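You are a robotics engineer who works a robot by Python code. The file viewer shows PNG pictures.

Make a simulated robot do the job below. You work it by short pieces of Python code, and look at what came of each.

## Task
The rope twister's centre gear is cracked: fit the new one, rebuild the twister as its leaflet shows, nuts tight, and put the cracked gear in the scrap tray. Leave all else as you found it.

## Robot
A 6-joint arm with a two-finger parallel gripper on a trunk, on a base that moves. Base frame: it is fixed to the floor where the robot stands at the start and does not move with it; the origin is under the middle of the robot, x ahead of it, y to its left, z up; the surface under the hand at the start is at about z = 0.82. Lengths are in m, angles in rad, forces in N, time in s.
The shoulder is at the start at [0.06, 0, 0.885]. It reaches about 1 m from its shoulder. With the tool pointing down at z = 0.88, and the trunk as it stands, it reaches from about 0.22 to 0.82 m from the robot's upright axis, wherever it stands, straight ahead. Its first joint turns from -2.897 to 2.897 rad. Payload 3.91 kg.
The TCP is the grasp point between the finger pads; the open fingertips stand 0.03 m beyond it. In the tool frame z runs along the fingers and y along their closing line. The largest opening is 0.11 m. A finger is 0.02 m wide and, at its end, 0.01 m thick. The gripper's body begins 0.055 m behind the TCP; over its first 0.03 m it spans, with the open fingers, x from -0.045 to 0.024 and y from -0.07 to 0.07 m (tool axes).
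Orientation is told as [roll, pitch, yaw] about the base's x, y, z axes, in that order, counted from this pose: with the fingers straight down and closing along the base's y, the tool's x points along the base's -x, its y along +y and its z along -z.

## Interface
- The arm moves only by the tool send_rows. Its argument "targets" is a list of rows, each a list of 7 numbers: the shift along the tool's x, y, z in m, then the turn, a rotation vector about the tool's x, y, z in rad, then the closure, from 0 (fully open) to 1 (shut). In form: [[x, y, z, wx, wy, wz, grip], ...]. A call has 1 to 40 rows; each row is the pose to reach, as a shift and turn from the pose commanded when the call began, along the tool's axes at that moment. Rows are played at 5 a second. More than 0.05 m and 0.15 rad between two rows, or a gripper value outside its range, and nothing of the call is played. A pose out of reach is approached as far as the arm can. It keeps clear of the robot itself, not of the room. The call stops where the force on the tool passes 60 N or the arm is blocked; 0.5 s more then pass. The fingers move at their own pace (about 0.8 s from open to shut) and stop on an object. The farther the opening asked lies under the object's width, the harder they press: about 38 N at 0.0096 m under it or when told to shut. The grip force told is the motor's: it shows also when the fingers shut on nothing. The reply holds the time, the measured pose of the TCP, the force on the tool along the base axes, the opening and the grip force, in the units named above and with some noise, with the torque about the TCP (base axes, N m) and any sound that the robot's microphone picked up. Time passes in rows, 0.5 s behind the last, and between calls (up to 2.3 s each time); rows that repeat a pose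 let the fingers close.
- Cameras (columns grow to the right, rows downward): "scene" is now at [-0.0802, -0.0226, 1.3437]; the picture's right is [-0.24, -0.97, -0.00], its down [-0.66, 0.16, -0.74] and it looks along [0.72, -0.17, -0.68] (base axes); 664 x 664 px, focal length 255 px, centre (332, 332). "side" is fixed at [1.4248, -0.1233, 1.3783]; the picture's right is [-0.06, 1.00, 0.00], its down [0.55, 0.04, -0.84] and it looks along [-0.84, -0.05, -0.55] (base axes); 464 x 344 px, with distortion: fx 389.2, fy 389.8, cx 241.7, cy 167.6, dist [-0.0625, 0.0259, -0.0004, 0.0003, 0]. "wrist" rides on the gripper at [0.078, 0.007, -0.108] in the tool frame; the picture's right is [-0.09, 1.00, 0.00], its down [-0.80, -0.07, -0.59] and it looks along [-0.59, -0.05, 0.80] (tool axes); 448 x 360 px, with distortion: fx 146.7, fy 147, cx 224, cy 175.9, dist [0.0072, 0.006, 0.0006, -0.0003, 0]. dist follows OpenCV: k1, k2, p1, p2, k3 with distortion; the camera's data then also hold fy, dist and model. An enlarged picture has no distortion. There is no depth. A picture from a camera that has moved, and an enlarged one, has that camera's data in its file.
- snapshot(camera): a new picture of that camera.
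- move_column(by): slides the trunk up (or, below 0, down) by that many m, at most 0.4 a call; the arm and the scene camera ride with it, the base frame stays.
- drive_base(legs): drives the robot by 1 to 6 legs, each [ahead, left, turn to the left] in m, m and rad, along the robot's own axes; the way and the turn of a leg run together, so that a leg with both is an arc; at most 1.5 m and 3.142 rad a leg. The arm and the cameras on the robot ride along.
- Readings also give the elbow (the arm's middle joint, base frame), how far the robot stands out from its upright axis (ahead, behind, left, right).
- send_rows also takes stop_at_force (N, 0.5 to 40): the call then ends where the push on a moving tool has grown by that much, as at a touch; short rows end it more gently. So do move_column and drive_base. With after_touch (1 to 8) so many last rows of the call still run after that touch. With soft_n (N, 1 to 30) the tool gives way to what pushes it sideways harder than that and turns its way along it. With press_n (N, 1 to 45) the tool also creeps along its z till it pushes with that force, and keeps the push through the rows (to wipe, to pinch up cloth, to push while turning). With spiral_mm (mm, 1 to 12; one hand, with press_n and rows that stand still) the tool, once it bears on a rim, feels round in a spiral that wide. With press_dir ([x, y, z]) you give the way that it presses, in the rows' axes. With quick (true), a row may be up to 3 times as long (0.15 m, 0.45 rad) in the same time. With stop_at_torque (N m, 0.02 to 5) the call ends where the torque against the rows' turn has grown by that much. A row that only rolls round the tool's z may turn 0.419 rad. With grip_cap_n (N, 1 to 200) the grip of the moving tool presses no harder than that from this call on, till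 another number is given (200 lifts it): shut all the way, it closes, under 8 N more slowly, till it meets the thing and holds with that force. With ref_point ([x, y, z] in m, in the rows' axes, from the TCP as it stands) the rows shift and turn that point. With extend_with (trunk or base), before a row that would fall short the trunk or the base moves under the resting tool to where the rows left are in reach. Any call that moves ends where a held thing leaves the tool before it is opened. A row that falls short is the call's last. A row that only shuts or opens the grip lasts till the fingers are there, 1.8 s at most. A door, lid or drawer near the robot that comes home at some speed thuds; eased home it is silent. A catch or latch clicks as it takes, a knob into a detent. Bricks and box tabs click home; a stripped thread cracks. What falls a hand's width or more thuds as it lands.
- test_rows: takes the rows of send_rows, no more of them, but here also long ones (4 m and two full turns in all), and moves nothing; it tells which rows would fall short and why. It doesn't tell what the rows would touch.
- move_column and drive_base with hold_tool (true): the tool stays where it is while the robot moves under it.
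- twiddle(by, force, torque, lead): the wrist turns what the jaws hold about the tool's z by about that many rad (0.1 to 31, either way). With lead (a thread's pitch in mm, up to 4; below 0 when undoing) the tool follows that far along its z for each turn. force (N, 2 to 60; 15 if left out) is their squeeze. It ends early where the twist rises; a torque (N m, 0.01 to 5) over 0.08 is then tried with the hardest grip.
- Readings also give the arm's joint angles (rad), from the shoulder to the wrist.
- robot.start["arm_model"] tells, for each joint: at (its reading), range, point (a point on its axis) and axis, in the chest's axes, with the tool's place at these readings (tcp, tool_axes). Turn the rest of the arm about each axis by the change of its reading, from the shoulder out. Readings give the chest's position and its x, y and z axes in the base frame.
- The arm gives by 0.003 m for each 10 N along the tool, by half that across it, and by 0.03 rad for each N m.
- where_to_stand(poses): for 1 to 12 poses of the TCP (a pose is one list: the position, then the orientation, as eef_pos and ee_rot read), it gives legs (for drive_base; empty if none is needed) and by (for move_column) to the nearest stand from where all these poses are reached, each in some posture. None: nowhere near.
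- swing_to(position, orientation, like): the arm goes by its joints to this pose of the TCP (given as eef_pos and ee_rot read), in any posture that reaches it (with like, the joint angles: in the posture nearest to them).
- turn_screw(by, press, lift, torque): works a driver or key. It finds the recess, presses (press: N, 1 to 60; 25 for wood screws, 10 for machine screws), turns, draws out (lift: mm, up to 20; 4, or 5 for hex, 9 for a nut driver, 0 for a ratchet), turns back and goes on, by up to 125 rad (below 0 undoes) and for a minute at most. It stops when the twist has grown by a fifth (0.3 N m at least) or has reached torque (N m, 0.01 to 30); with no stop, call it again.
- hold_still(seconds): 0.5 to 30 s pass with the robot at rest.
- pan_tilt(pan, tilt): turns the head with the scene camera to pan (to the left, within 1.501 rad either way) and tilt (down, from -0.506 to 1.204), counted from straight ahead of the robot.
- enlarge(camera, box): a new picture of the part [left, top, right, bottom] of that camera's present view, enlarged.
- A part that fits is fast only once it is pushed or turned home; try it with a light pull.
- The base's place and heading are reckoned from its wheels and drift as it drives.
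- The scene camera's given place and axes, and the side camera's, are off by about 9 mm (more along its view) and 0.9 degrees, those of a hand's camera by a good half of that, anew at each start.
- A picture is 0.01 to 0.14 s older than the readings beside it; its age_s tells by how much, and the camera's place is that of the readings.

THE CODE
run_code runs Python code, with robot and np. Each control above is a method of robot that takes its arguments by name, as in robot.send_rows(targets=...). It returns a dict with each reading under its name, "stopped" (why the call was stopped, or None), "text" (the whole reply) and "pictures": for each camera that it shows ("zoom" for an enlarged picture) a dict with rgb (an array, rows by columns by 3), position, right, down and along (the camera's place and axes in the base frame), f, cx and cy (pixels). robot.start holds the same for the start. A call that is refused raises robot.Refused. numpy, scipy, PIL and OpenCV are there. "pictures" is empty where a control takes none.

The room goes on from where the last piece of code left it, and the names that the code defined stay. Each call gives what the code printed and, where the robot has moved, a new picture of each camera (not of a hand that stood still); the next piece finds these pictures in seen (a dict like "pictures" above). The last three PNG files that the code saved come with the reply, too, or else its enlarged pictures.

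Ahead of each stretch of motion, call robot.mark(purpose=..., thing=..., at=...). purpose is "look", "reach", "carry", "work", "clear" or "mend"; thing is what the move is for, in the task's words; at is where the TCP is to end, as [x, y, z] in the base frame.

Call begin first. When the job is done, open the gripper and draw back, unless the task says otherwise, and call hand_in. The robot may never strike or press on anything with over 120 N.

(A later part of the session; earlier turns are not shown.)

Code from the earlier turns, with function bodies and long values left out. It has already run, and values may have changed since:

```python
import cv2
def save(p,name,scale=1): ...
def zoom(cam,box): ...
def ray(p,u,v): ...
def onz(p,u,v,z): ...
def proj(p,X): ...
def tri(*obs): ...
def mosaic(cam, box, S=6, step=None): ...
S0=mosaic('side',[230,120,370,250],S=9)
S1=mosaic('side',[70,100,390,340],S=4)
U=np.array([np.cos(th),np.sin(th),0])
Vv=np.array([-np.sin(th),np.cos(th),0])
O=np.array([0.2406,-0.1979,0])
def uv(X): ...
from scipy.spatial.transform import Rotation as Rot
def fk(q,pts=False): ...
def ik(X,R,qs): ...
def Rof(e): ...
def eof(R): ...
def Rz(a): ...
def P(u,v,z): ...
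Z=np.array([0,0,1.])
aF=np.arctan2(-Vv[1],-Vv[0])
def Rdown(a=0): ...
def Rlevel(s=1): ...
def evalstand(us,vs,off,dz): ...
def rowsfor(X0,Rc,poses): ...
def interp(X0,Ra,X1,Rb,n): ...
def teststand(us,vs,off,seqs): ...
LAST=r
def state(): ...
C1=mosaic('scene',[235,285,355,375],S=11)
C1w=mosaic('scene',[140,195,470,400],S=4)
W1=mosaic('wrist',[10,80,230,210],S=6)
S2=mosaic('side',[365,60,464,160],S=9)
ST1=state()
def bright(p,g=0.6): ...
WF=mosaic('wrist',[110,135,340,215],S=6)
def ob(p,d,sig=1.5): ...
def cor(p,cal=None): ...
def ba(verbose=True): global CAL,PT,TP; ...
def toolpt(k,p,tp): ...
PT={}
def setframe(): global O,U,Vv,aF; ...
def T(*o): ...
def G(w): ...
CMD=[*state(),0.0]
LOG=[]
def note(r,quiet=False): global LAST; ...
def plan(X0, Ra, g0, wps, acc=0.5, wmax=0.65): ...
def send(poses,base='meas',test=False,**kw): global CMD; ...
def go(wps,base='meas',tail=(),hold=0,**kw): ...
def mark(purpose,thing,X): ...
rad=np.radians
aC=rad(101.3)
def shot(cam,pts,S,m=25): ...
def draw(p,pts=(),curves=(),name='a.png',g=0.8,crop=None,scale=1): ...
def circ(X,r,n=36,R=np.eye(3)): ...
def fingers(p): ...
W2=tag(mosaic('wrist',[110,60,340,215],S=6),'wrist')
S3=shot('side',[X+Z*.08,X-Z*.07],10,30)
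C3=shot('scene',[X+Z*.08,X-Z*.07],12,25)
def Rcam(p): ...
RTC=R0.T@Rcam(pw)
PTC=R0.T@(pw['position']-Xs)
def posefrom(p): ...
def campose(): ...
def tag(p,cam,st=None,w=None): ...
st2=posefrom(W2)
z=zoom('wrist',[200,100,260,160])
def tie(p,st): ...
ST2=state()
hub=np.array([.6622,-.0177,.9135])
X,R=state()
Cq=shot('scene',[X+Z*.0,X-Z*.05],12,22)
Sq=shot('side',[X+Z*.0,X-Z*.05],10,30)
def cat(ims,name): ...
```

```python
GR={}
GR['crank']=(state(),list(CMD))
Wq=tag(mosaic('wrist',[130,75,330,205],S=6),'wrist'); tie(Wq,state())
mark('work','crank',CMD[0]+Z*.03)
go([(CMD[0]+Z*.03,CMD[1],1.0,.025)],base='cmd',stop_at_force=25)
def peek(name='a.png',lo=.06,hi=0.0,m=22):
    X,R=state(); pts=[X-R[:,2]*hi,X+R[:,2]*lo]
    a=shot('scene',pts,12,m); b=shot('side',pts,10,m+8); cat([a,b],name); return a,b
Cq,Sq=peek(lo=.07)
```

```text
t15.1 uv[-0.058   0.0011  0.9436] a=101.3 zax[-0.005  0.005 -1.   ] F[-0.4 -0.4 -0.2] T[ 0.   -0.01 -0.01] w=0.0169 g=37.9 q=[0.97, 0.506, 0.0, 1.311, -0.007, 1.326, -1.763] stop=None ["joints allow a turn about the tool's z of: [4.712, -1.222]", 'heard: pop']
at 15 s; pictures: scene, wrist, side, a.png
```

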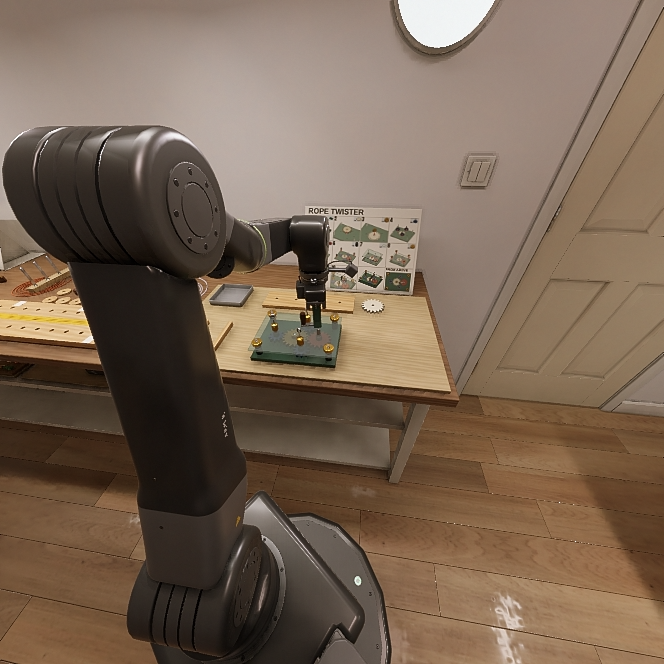

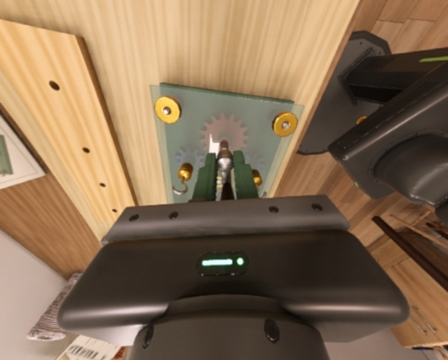

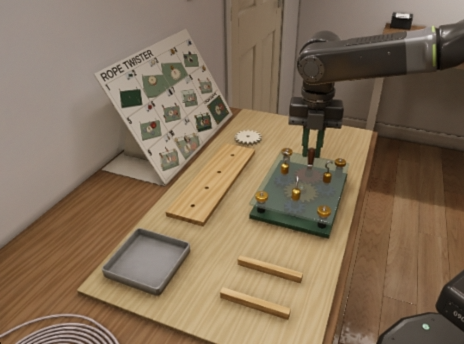

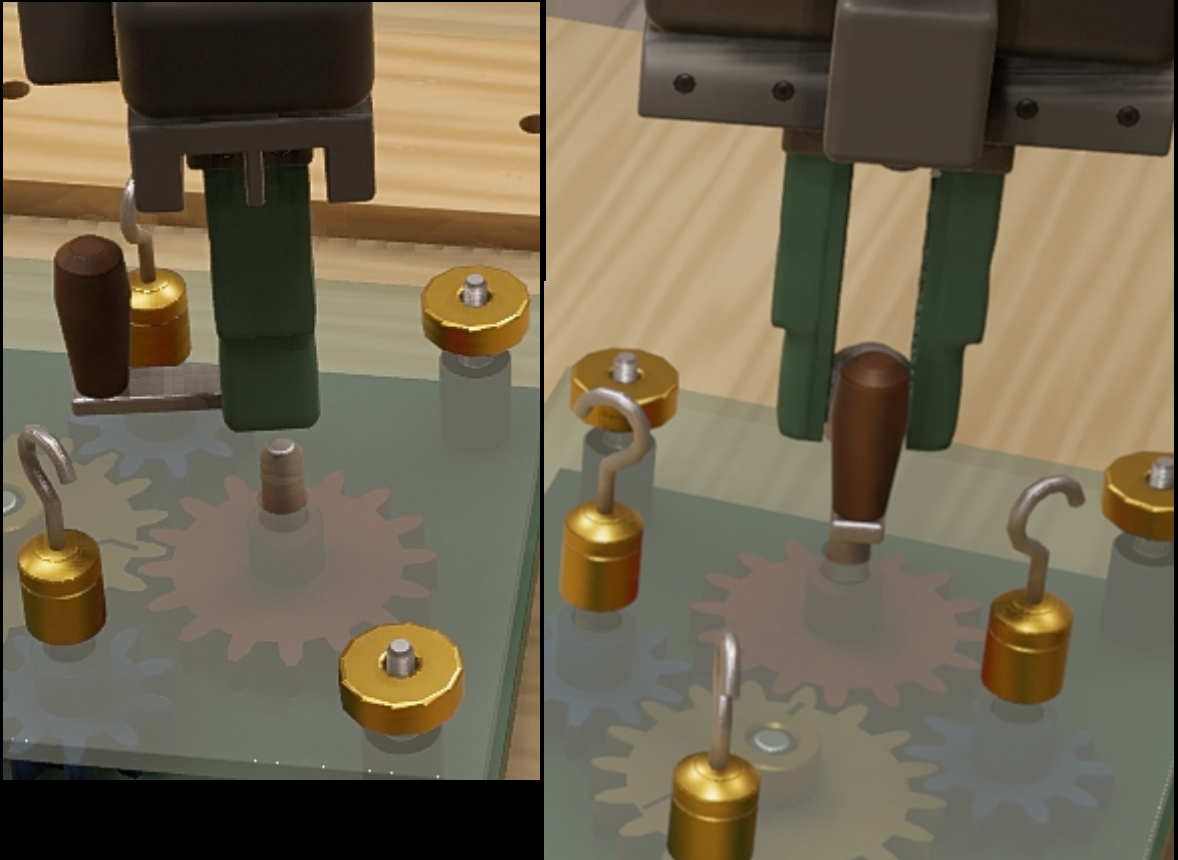

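```python
PK={}
def setdown(name,thing,u,v,R,zt,via,gopen,f=3.0):
    mark('carry',thing,P(u,v,zt))
    g=CMD[2]
    go(via+[(P(u,v,zt+.006),R,g,.10)])
    r=go([(P(u,v,zt-.004),R,g,.012)],stop_at_force=f)
    PK[name]=state()
    return r
r=setdown('crank','crank',-.22,0,Rdown(aC),.864,[(P(-.10,0,.95),Rdown(aC),1.,.2,.04),(P(-.22,0,.94),Rdown(aC),1.,.2,.05)],G(.04))
Cq,Sq=peek(lo=.05)
```

```text
t17.2 uv[-0.2171  0.0005  0.8684] a=101.3 zax[ 0.006 -0.004 -1.   ] F[ 0.7 -0.4 -0.7] T[ 0.03  0.03 -0.02] w=0.0169 g=38.0 q=[1.281, 0.674, 0.0, 1.269, 0.005, 1.196, -2.077] stop=None ["joints allow a turn about the tool's z of: [5.061, -0.873]"]
t18.4 uv[-0.2184 -0.0017  0.866 ] a=101.3 zax[ 0.006 -0.004 -1.   ] F[ 0.7  0.9 -0.6] T[-0.02 -0.02 -0.01] w=0.0169 g=38.2 q=[1.281, 0.679, 0.0, 1.267, 0.005, 1.192, -2.077] stop=stopped in row 3: the force on the tool changed by as much as was asked; the commanded pose now lies on the row's line, as far along as the tool got ["joints allow a turn about the tool's z of: [5.061, -0.873]", "stopped in row 3: the force on the tool changed by as much as was asked; the commanded pose now lies on the row's line, as far along as the tool got"]
at 18 s; pictures: scene, wrist, side, a.png
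```

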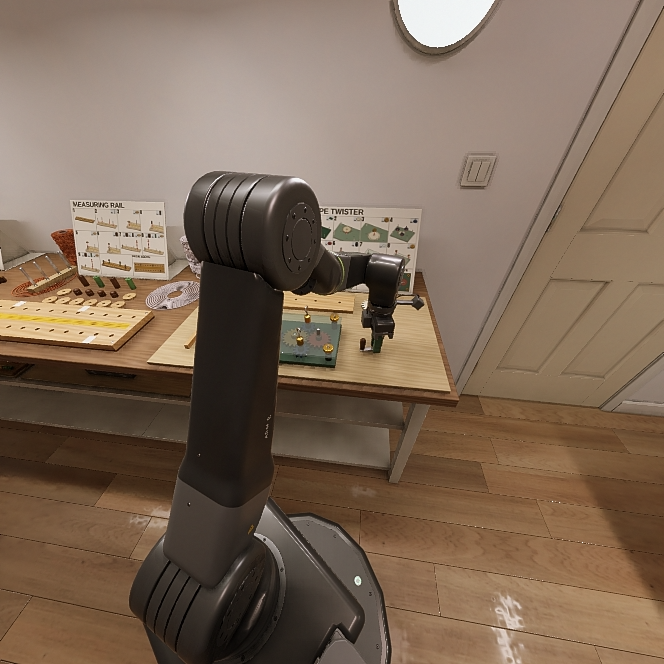

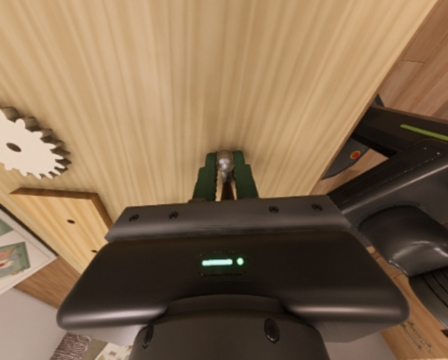

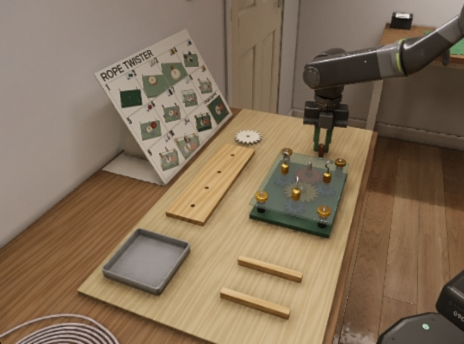

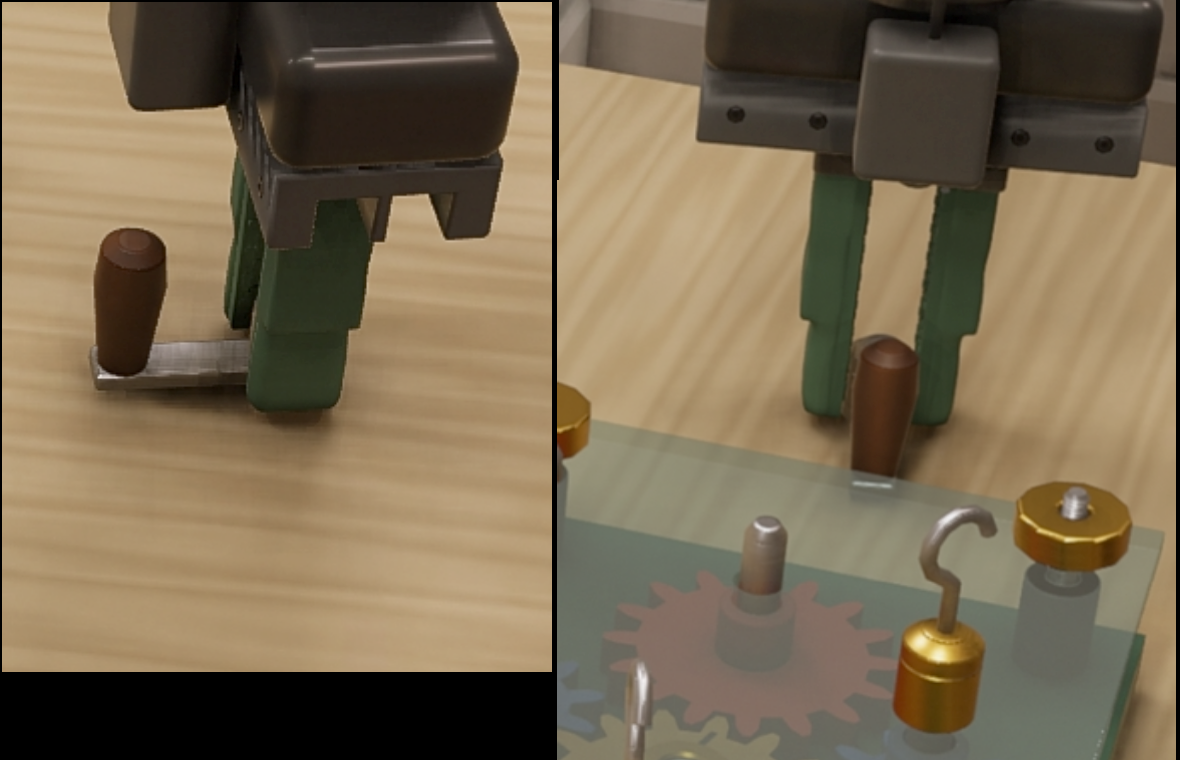

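```python
HK={}
for n,foot,tip in(('A',((S0,598,627),(C1,432,425),(W1,1015,619)),((S0,609,561),(C1,384,351),(W1,1016,665))),
                  ('B',((S0,496,398),(C1,798,333),(W1,770,550)),((S0,474,305),(C1,806,241),(W1,724,597))),
                  ('C',((S0,882,478),(C1,714,577),(W1,922,412)),((S0,921,390),(C1,724,514),(W1,893,424)))):
    f,e=T(*foot);t,e2=T(*tip);d=t-f
    print(n,f,t,e2,np.degrees(np.arctan2(d[1],d[0])),np.hypot(*d[:2]))
print(T((Cq,766-0,521),(Sq,766-557,521)) if 0 else '')
```

```text
A [0.0658 0.0003 0.9019] [0.0729 0.0024 0.926 ] [0.0002, 0.0006, 0.0007] 16.47688139368795 0.007404052944165116
B [-0.0181 -0.0481  0.9018] [-0.0198 -0.056   0.9262] [0.0001, 0.0004, 0.0005] -102.144278049567 0.008080841540334774
C [-0.0178  0.0482  0.9022] [-0.0233  0.0531  0.926 ] [0.001, 0.0003, 0.0012] 138.30186567443502 0.0073661387442811605
at 18 s; pictures: none, as the robot has not moved
```

```python
def release(thing,w,base='cmd'):
    X,R=CMD[:2] if base=='cmd' else state()
    mark('clear',thing,X)
    return send([(X,R,G(w))],base)
def travel(X1,R1,zs,g,pre=.02,b=.04,v=.22):
    X0,Ra=state(); 
    return [(np.array([X0[0],X0[1],max(zs,X0[2]+1e-3)]),Ra,CMD[2],v*.8,b),(np.array([X1[0],X1[1],zs]),R1,g,v,b),(X1+Z*pre,R1,g,v*.6)]
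def grab(name,thing,X,R,w,zs,pre=.02,close=1.0,**kw):
    mark('reach',thing,X)
    go(travel(X,R,zs,G(w),pre))
    r=go([(X,R,G(w),.04)],tail=[close],hold=1,**kw)
    GR[name]=(state(),list(CMD)); return r
HOOK={'A':(.0658,0,rad(106)),'C':(-.0178,.0482,rad(48)),'B':(-.0178,-.0482,rad(-12))}
release('crank',.034)
u,v,a=HOOK['A']
grab('A','hook',P(u,v,.9135),Rdown(a),.034,.99)
Cq,Sq=peek(lo=.05)
```

```text
t19.1 uv[-0.219  -0.0014  0.8664] a=101.3 zax[ 0.006 -0.004 -1.   ] F[ 0.1  0.  -0.3] T[-0.04 -0.   -0.02] w=0.0341 g=0.1 q=[1.283, 0.679, 0.0, 1.265, 0.005, 1.194, -2.079] stop=None ['mean force: [0.04, -0.27, 0.12]', "joints allow a turn about the tool's z of: [5.061, -0.873]"]
t22.3 uv[0.0666 0.0017 0.9325] a=106.0 zax[-0.005  0.001 -1.   ] F[-0.1  0.2  0.2] T[0.01 0.03 0.03] w=0.0341 g=0.1 q=[0.728, 0.511, 0.0, 1.337, -0.005, 1.295, -1.6] stop=None ["joints allow a turn about the tool's z of: [4.538, -1.396]"]
t24.1 uv[ 0.0658 -0.0004  0.9128] a=105.9 zax[ 0.004  0.    -1.   ] F[ 1.1 -1.5  0.1] T[-0.05  0.    0.01] w=0.0172 g=38.3 q=[0.735, 0.532, 0.0, 1.36, 0.003, 1.248, -1.611] stop=None ['mean force: [-0.36, -0.66, -0.11]', "joints allow a turn about the tool's z of: [4.538, -1.396]"]
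at 24 s; pictures: scene, wrist, side, a.png
```

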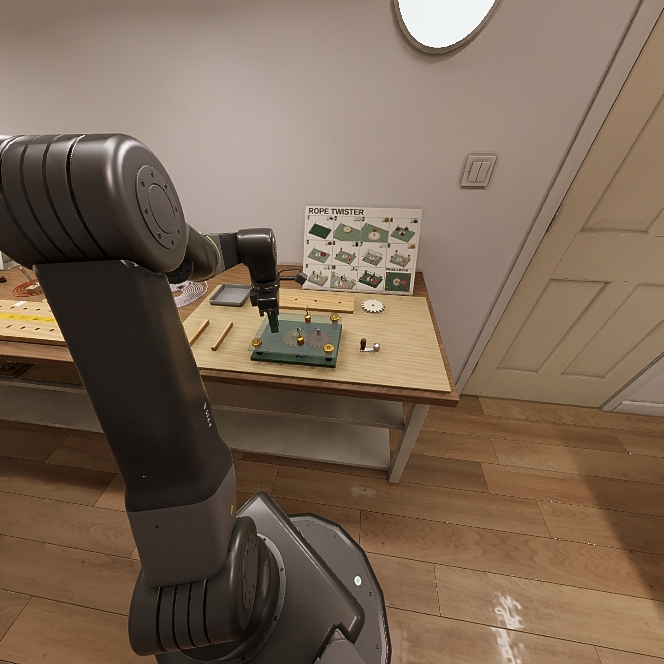

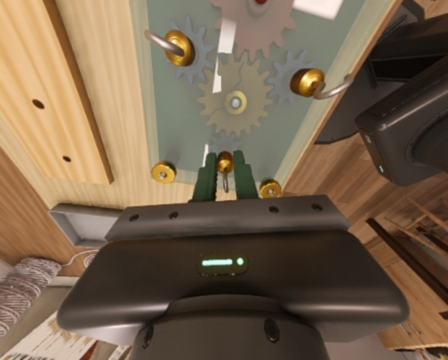

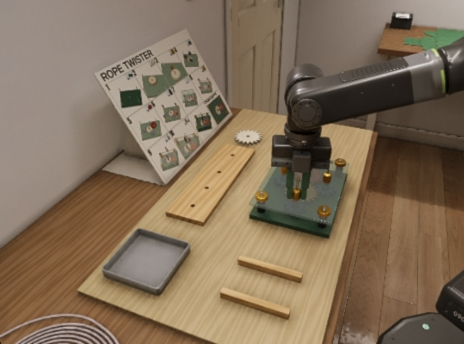

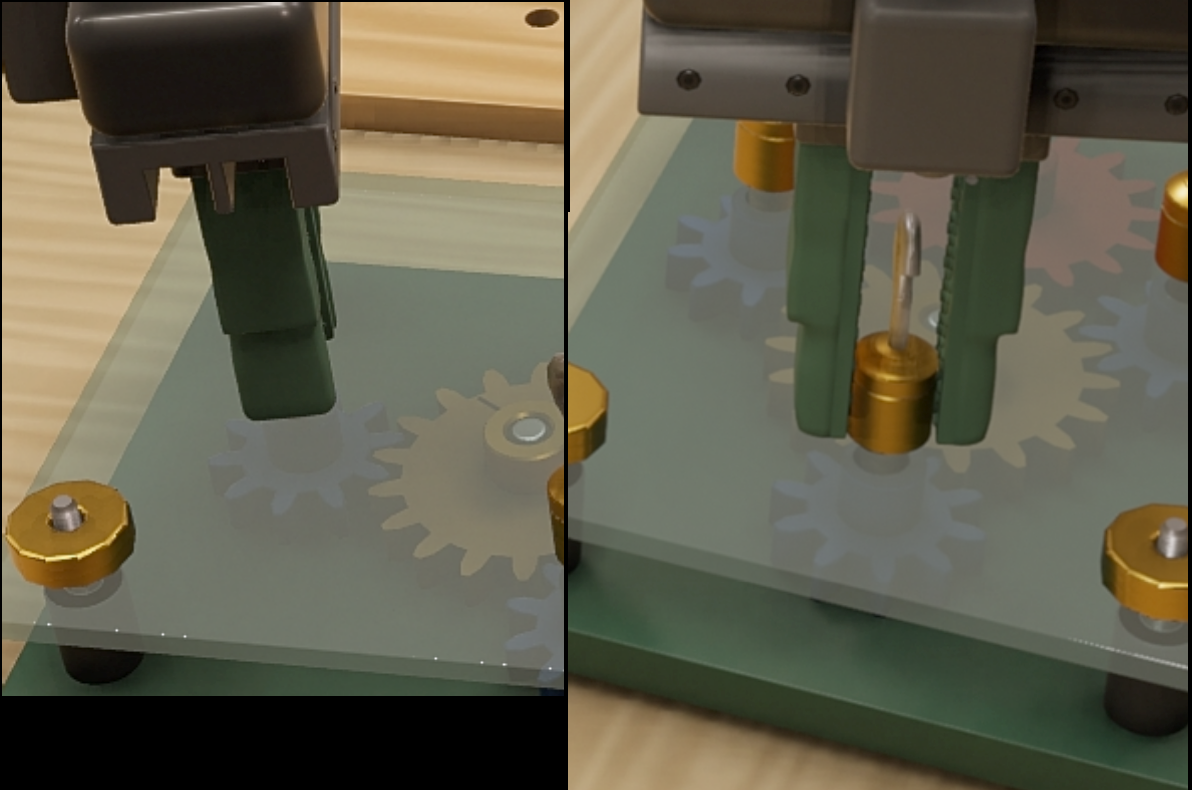

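```python
def wshot(box,S=6):
    p=tag(mosaic('wrist',box,S=S),'wrist'); return p
W3=wshot([130,0,360,210]); W3s=state()
def pull(thing,h=.03,f=25):
    mark('work',thing,CMD[0]+Z*h)
    return go([(CMD[0]+Z*h,CMD[1],CMD[2],.025)],base='cmd',stop_at_force=f)
r=pull('hook',.026)
if not r['stopped']:
    a=HOOK['A'][2]
    r=setdown('A','hook',.03,-.128,Rdown(a),.866,[(P(.062,-.015,.955),Rdown(a),1.,.2,.02),(P(.03,-.128,.95),Rdown(a),1.,.2,.04)],0)
Cq,Sq=peek('b.png',lo=.05)
draw(W3,list(PT.values()),name='a.png')
```

```text
t25.8 uv[ 0.0653 -0.0007  0.9398] a=105.9 zax[ 0.005  0.003 -1.   ] F[ 0.3 -0.5  0. ] T[ 0.02 -0.04 -0.02] w=0.0169 g=38.4 q=[0.737, 0.513, 0.0, 1.312, 0.005, 1.316, -1.611] stop=None ["joints allow a turn about the tool's z of: [4.538, -1.396]", 'heard: pop']
t28.0 uv[ 0.0305 -0.1297  0.8708] a=106.0 zax[-0.005  0.002 -1.   ] F[-0.4  1.   0.3] T[-0.    0.01 -0.03] w=0.0169 g=38.1 q=[0.834, 0.848, 0.0, 0.951, -0.005, 1.346, -1.707] stop=None ["joints allow a turn about the tool's z of: [4.712, -1.222]"]
t29.4 uv[ 0.0308 -0.1279  0.8658] a=106.0 zax[-0.005 -0.002 -1.   ] F[-0.4 -0.4  0.3] T[ 0.03 -0.01 -0.01] w=0.0169 g=37.7 q=[0.834, 0.845, 0.0, 0.97, -0.005, 1.321, -1.709] stop=stopped in row 4: the force on the tool changed by as much as was asked; the commanded pose now lies on the row's line, as far along as the tool got ["joints allow a turn about the tool's z of: [4.712, -1.222]", "stopped in row 4: the force on the tool changed by as much as was asked; the commanded pose now lies on the row's line, as far along as the tool got"]
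at 29 s; pictures: scene, wrist, side, b.png, a.png
```

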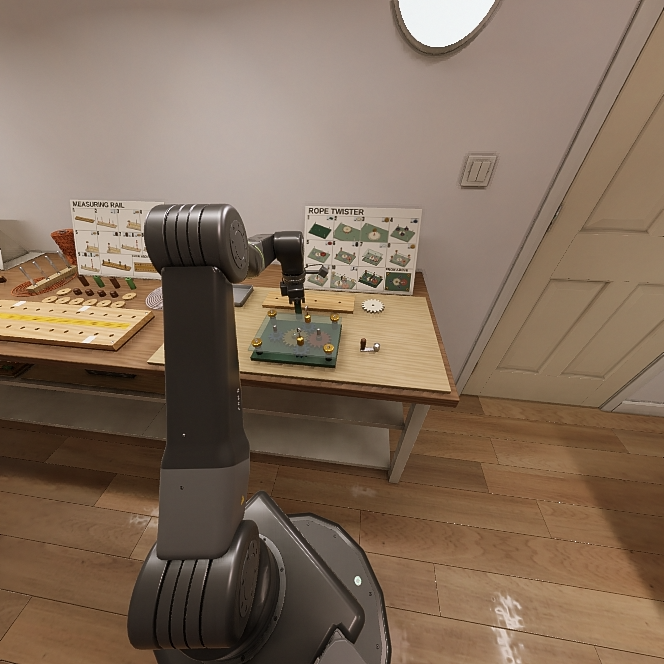

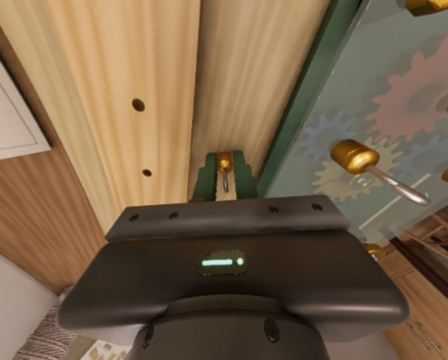

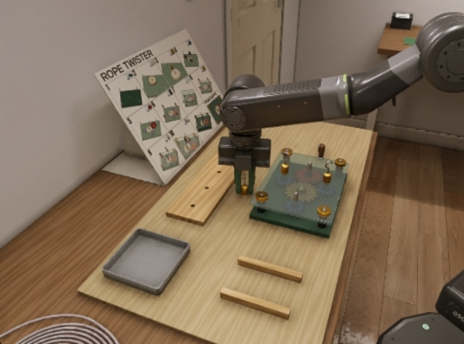

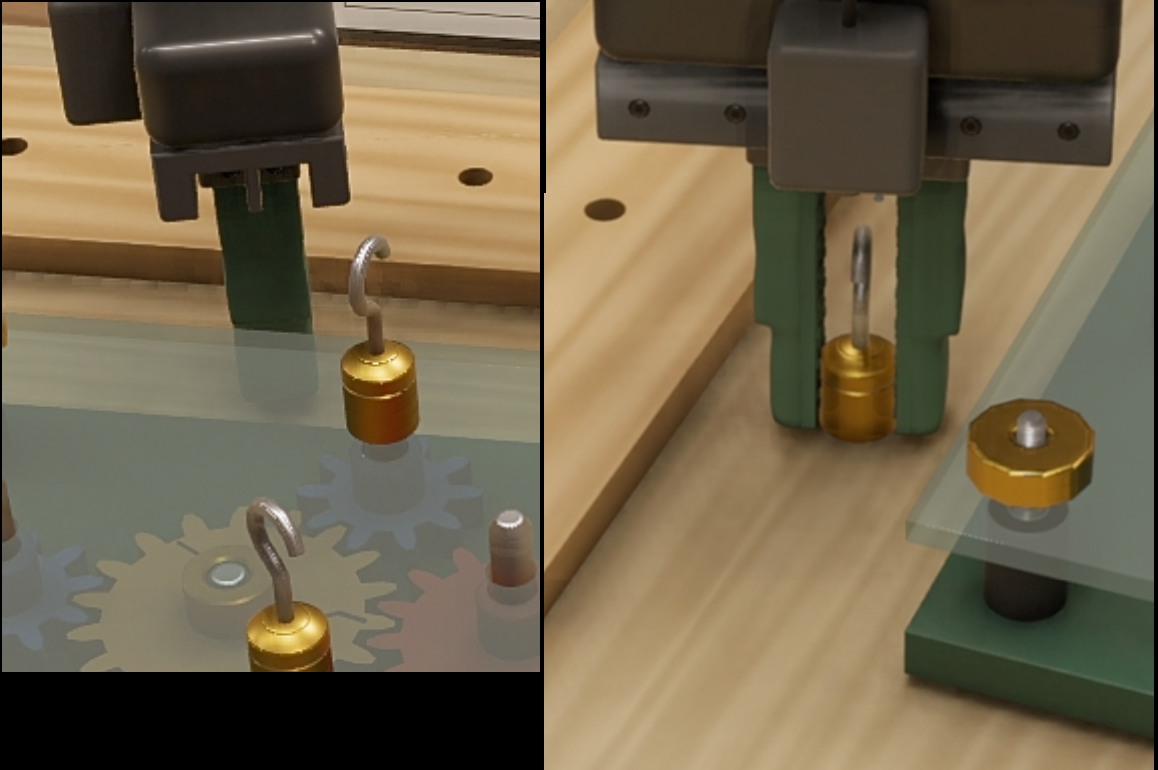

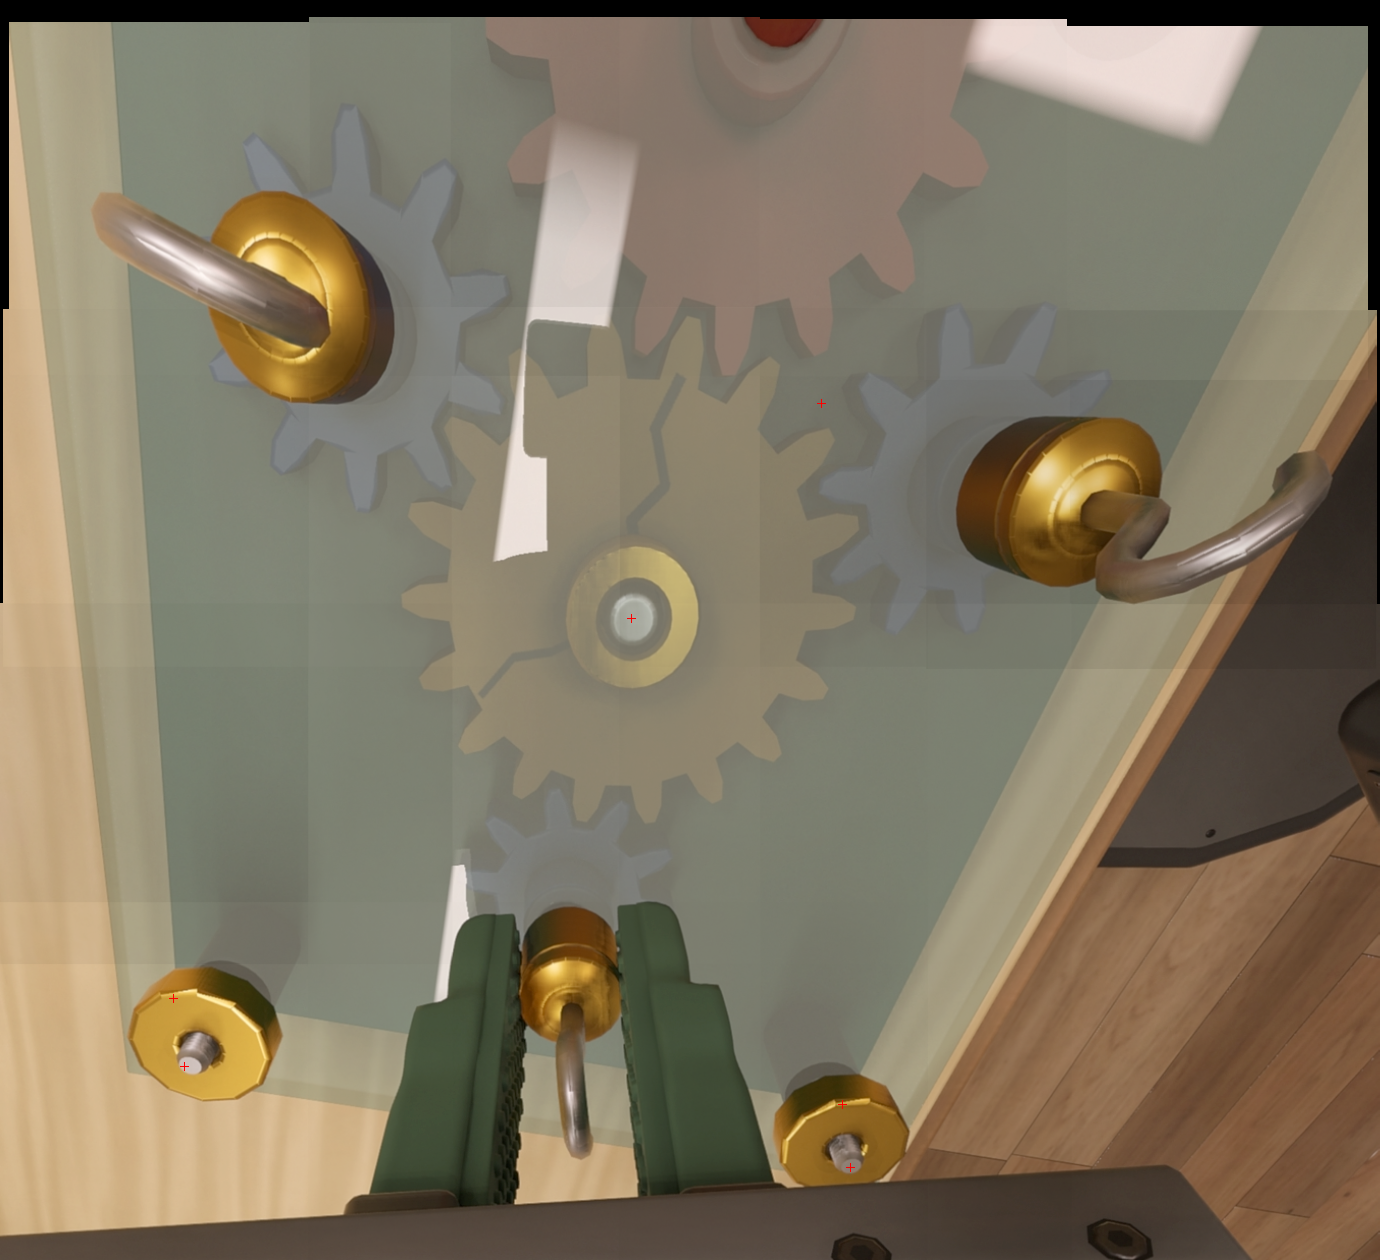

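```python
_note=note
def note(r,quiet=False):
    global LAST
    LAST=r; X,R=state(); LOG.append({k:v for k,v in r.items() if k!='pictures'})
    extra=[l for l in r['text'].split('\n') if not l.startswith(('time_s','eef_pos','ee_rot','force:','torque:','width','grasp_force','joint angles','elbow','trunk travel','robot x','stands out','chest','head pan','joints allow','stopped in'))]
    F=np.array(r['force']);Tq=np.array(r['torque']);B=np.array([U,Vv,Z]); e=eof(R)
    print(f"t{r['time_s']} uv{uv(X)} a={np.degrees((e[2]-aF+np.pi)%(2*np.pi)-np.pi):.1f} z{np.round(B@R[:,2],3)} F{np.round(B@F,1)} T{np.round(B@Tq,2)} w={r['width']} g={r['grasp_force']} q7={r['joint angles'][6]} stop={(r['stopped'] or '')[:90]}",extra)
    return r
release('hook',.031)
u,v,a=HOOK['C']
r=grab('C','hook',P(u,v,.9135),Rdown(a),.034,.99)
if .015<r['width']<.019:
    r=pull('hook',.026)
    if not r['stopped']:
        r=setdown('C','hook',-.17,.075,Rdown(a),.866,[(P(-.03,.05,.955),Rdown(a),1.,.2,.02),(P(-.17,.075,.955),Rdown(a),1.,.2,.04)],0)
Cq,Sq=peek('b.png',lo=.05)
```

```text
t30.8 uv[ 0.0293 -0.1271  0.8663] a=106.0 z[-0.005 -0.    -1.   ] F[-0.2  0.   0. ] T[ 0.01  0.01 -0.02] w=0.0309 g=0.0 q7=-1.709 stop= ['mean force: [0.28, 0.09, 0.11]']
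t34.4 uv[-0.0186  0.0473  0.934 ] a=48.1 z[ 0.001 -0.001 -1.   ] F[-0.7  0.1 -0.1] T[-0.04 -0.02  0.03] w=0.0484 g=0.0 q7=-0.759 stop= []
t37.0 uv[-0.0176  0.0486  0.9135] a=48.1 z[ 0.002 -0.001 -1.   ] F[-1.6 -0.5  2.4] T[-0.03  0.01  0.03] w=0.0167 g=37.6 q7=-0.756 stop= ['mean force: [0.14, 0.17, 0.25]']
t38.9 uv[-0.0175  0.0487  0.9377] a=48.1 z[ 0.002 -0.001 -1.   ] F[ 0.6 -0.1 -1. ] T[-0.03  0.01  0.01] w=0.0167 g=38.2 q7=-0.754 stop= ['heard: pop']
t41.1 uv[-0.1708  0.0752  0.8765] a=48.2 z[ 0.    -0.003 -1.   ] F[-0.6  1.   7.8] T[ 0.03 -0.05  0.01] w=0.0167 g=38.0 q7=-1.093 stop= []
t42.1 uv[-0.1707  0.0749  0.8762] a=48.0 z[-0.     0.001 -1.   ] F[-1.  -0.1  0.1] T[-0.01  0.02  0.03] w=0.0166 g=38.5 q7=-1.091 stop=stopped in row 3: the force on the tool changed by as much as was asked; the commanded pos []
at 42 s; pictures: scene, wrist, side, b.png
```

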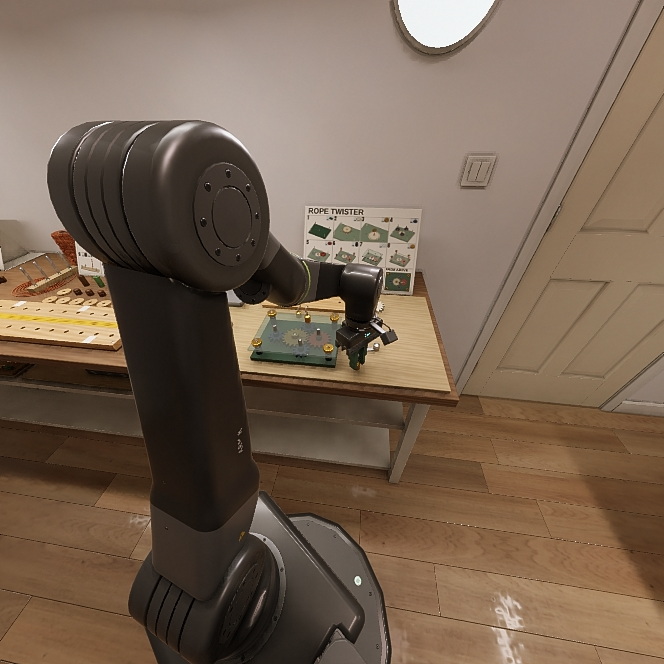

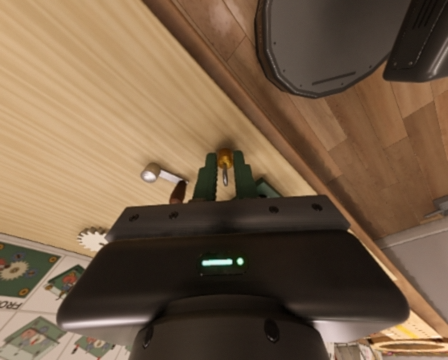

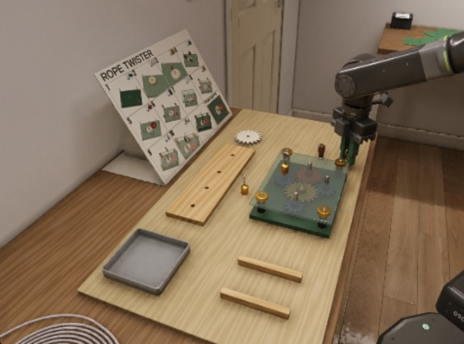

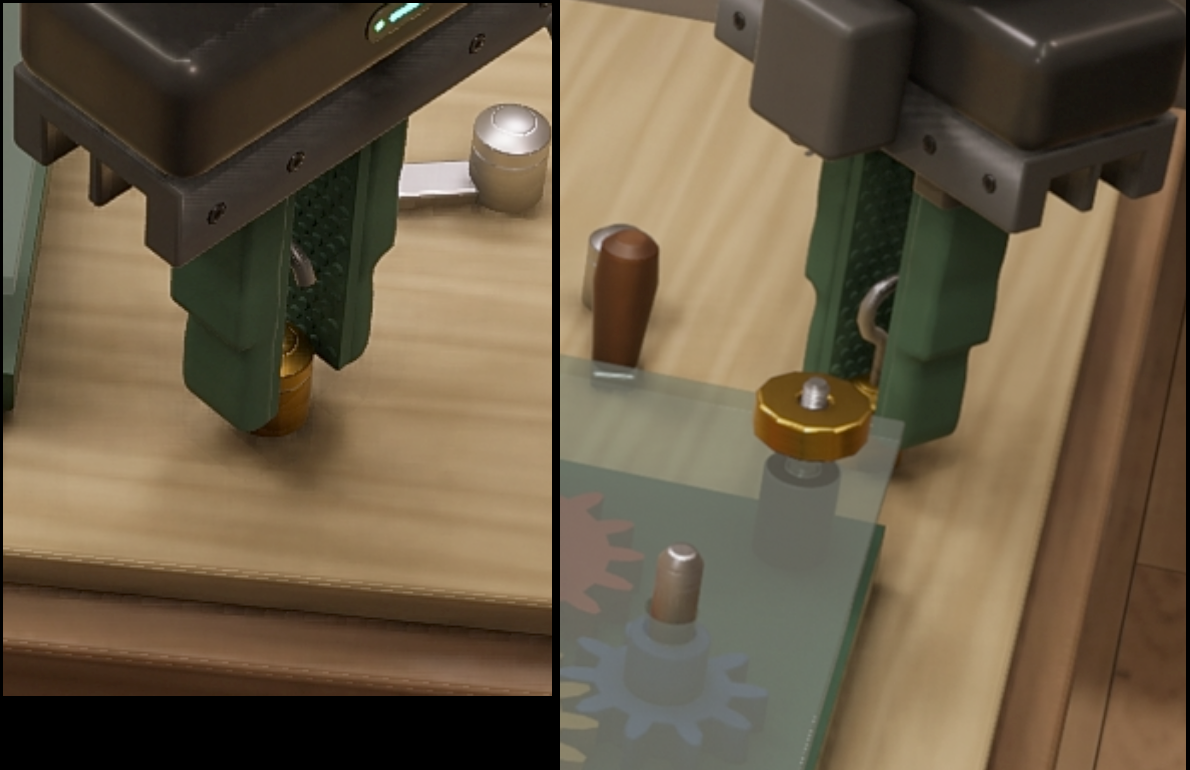

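```python
_plan=plan
def plan(X0,Ra,g0,wps,**k):
    out=_plan(X0,Ra,g0,wps,**k)
    gs=sorted(set([g0]+[w[2] for w in wps]))
    res=[];cur=g0;seq=[w[2] for w in wps]
    # step the grip once per change instead of creeping
    tg=[g0]
    for s in seq:
        if abs(s-tg[-1])>1e-9: tg.append(s)
    i=0
    for X,R,g in out:
        if i<len(tg)-1 and abs(g-tg[i])>0.3*abs(tg[i+1]-tg[i]): i+=1
        res.append((X,R,tg[i]))
    res[-1]=(res[-1][0],res[-1][1],tg[-1])
    return res
release('hook',.034)
u,v,a=HOOK['B']
r=grab('B','hook',P(u,v,.9125),Rdown(a),.034,.99)
Wb0=wshot([190,130,260,205])
if .015<r['width']<.019: r=pull('hook',.034)
Wb1=wshot([190,130,260,205])
Cq,Sq=peek('b.png',lo=.06); cat([Wb0,Wb1],'a.png')
```

```text
t43.1 uv[-0.1712  0.0755  0.8762] a=48.0 z[ 0.001  0.    -1.   ] F[ 0.5 -0.4 -1.1] T[ 0.05 -0.02 -0.01] w=0.0339 g=0.1 q7=-1.093 stop= ['mean force: [-0.02, 0.09, 0.4]']
t46.5 uv[-0.0151 -0.0497  0.9314] a=-12.1 z[-0.002  0.002 -1.   ] F[ 0.3 -0.9 -0.3] T[ 0.04  0.   -0.03] w=0.0339 g=0.1 q7=0.29 stop= []
t48.2 uv[-0.0177 -0.0484  0.9103] a=-12.2 z[ 0.002  0.002 -1.   ] F[1.  1.1 0.7] T[ 0.02 -0.    0.  ] w=0.017 g=38.0 q7=0.283 stop= ['mean force: [0.29, -0.38, 0.01]']
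t50.2 uv[-0.0192 -0.0492  0.9452] a=-12.2 z[ 0.002  0.002 -1.   ] F[-0.5  0.2  0. ] T[-0.03 -0.03 -0.02] w=0.017 g=38.1 q7=0.281 stop= ['heard: pop']
at 50 s; pictures: scene, wrist, side, b.png, a.png
```

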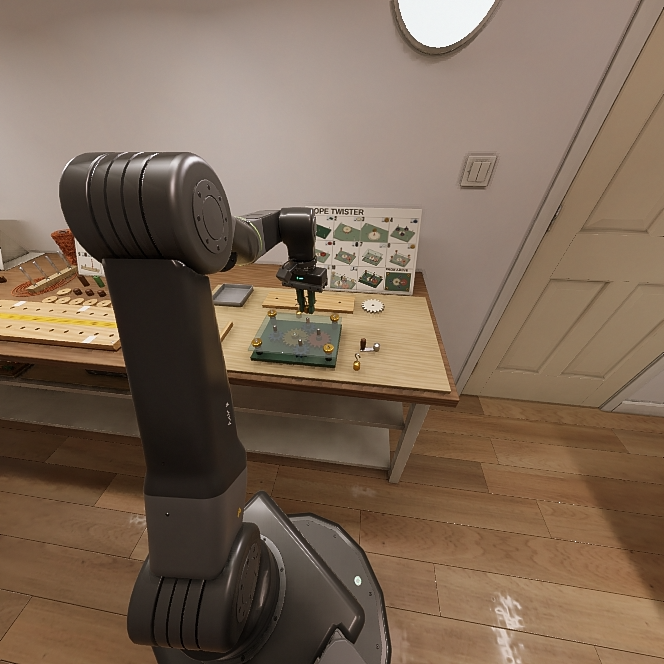

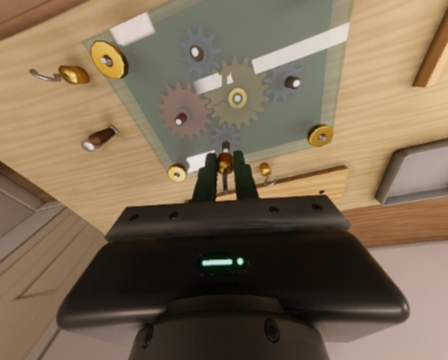

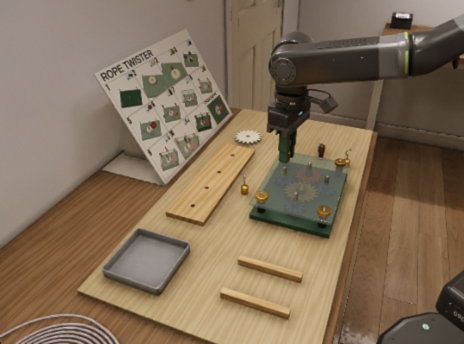

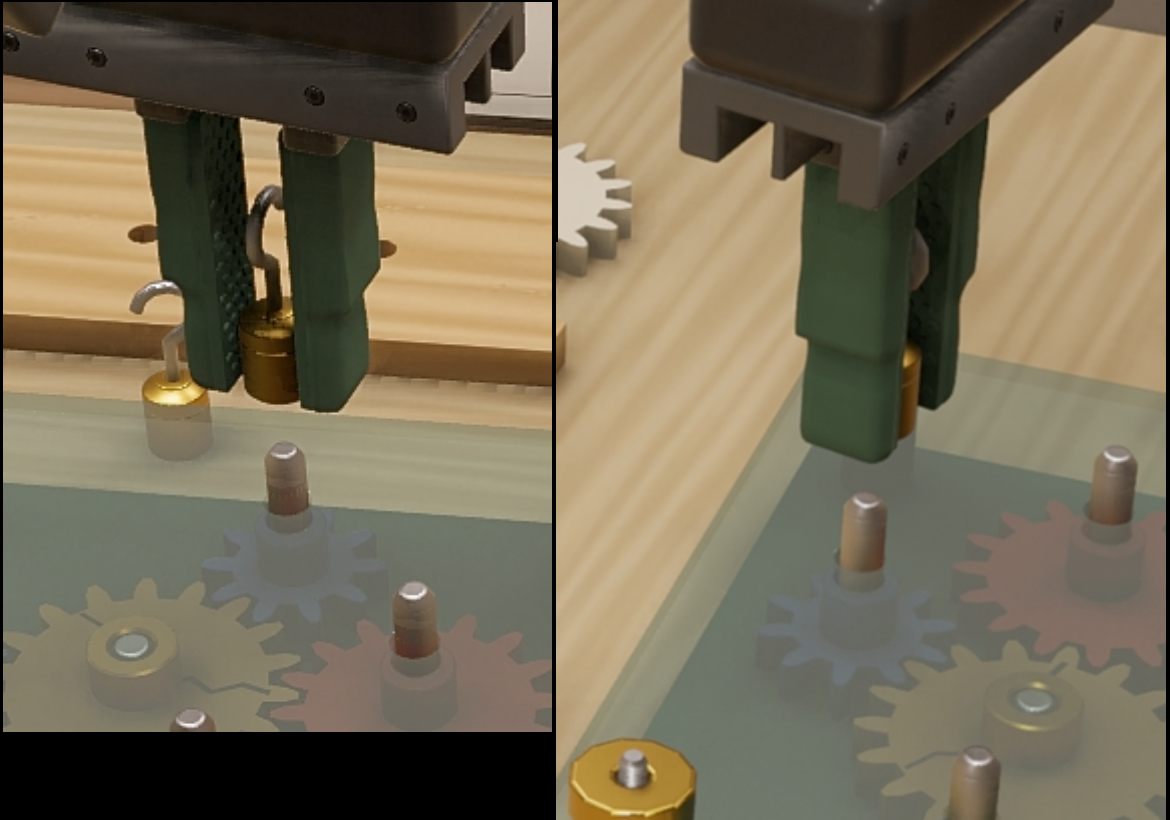

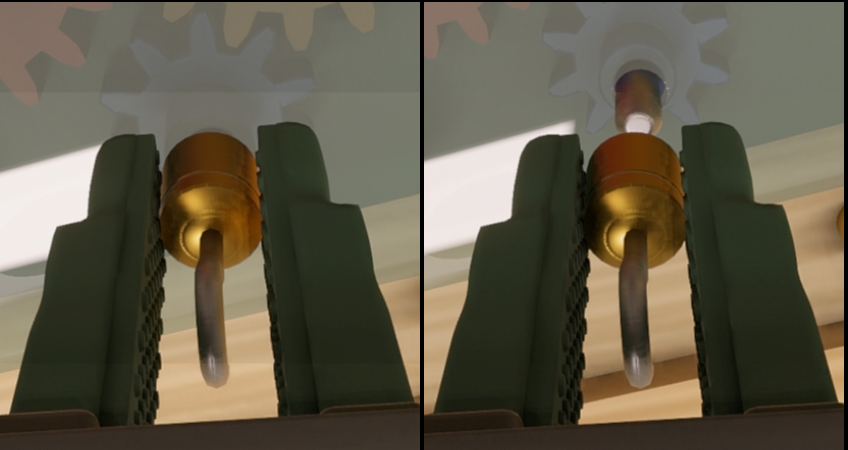

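```python
TC=list(state()); HIST=[]
def send(poses,base='meas',test=False,**kw):
    global CMD,TC
    X0,Rc={'meas':state(),'cmd':CMD[:2],'tc':TC}[base]
    rows=rowsfor(X0,Rc,poses)
    if test: print(len(rows),robot.test_rows(targets=rows)['text']); return
    qa=np.array(LAST['joint angles'])
    r=note(robot.send_rows(targets=rows,**kw))
    CMD=[poses[-1][0],poses[-1][1],poses[-1][2]]
    row=np.array(rows[-1]); prev=TC
    TC=[TC[0]+TC[1]@row[:3],TC[1]@Rot.from_rotvec(row[3:6]).as_matrix()]
    if r['stopped'] or any(k in kw for k in('press_n','soft_n')):
        CMD[:2]=state()
        d=TC[0]-prev[0]; n=np.linalg.norm(d)
        if n>1e-4 and r['stopped']: TC[0]=prev[0]+d/n*((state()[0]-prev[0])@d/n)
        else: TC=list(state())
    e=state()[0]-TC[0]; er=Rot.from_matrix(state()[1]@TC[1].T).as_rotvec(); B=np.array([U,Vv,Z])
    HIST.append((TC[0].copy(),TC[1].copy(),state(),np.array(r['joint angles']),qa,poses))
    print('    meas-TC mm',np.round(B@e*1000,1),'mrad',np.round(B@er*1000,0))
    return r
W4=wshot([60,0,370,200],5); W4s=state()
a=HOOK['B'][2]
r=setdown('B','hook',-.17,-.065,Rdown(a),.8635,[(P(-.03,-.05,.955),Rdown(a),1.,.2,.02),(P(-.17,-.065,.955),Rdown(a),1.,.2,.04)],0)
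release('hook',.04)
# rectified top view of the nuts and gears
def topview(p,c,half,z,res=0.0001,name=None):
    n=int(2*half/res); a=(np.arange(n)-n/2+.5)*res
    uu,vv=np.meshgrid(c[0]-a,c[1]+a)
    X=O+uu[...,None]*U+vv[...,None]*Vv+Z*z
    px=proj(cor(p),X.reshape(-1,3)).reshape(n,n,2).astype(np.float32)
    return cv2.remap(p['rgb'],px[...,0],px[...,1],cv2.INTER_LINEAR)
cat([topview(W2,(-.0944,-.0647),.02,.888),topview(W2,(-.0944,.0647),.02,.888),topview(W3,(.0944,-.0647),.02,.888),topview(W3,(.0944,.0647),.02,.888)],'a.png')
draw(C1,curves=[circ(P(u,v,z),.0135,48) for u in(-.0944,.0944) for v in(-.0647,.0647) for z in(.879,.888)],name='b.png')
```

```text
t52.5 uv[-0.1712 -0.063   0.8701] a=-11.7 z[ 0.001  0.001 -1.   ] F[ 0.1  0.1 -1. ] T[ 0.01  0.   -0.01] w=0.017 g=38.3 q7=0.007 stop= []
    meas-TC mm [-1.2  2.   0.6] mrad [ 1. -1.  5.]
t54.1 uv[-0.1698 -0.0655  0.8646] a=-11.9 z[-0.004  0.001 -1.   ] F[ 0.  -0.1  0.1] T[0.03 0.01 0.  ] w=0.017 g=37.7 q7=0.017 stop=stopped in row 5: the force on the tool changed by as much as was asked; the commanded pos []
    meas-TC mm [-0.3  0.5 -0.1] mrad [2. 3. 6.]
t54.8 uv[-0.1693 -0.0644  0.8641] a=-12.0 z[-0.003 -0.006 -1.   ] F[-0.1  0.3  0. ] T[-0.02 -0.02  0.  ] w=0.0398 g=0.1 q7=0.017 stop= ['mean force: [0.0, -0.19, -0.2]']
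    meas-TC mm [ 0.2  1.6 -0.6] mrad [-6.  2.  5.]
at 55 s; pictures: scene, wrist, side, a.png, b.png
```

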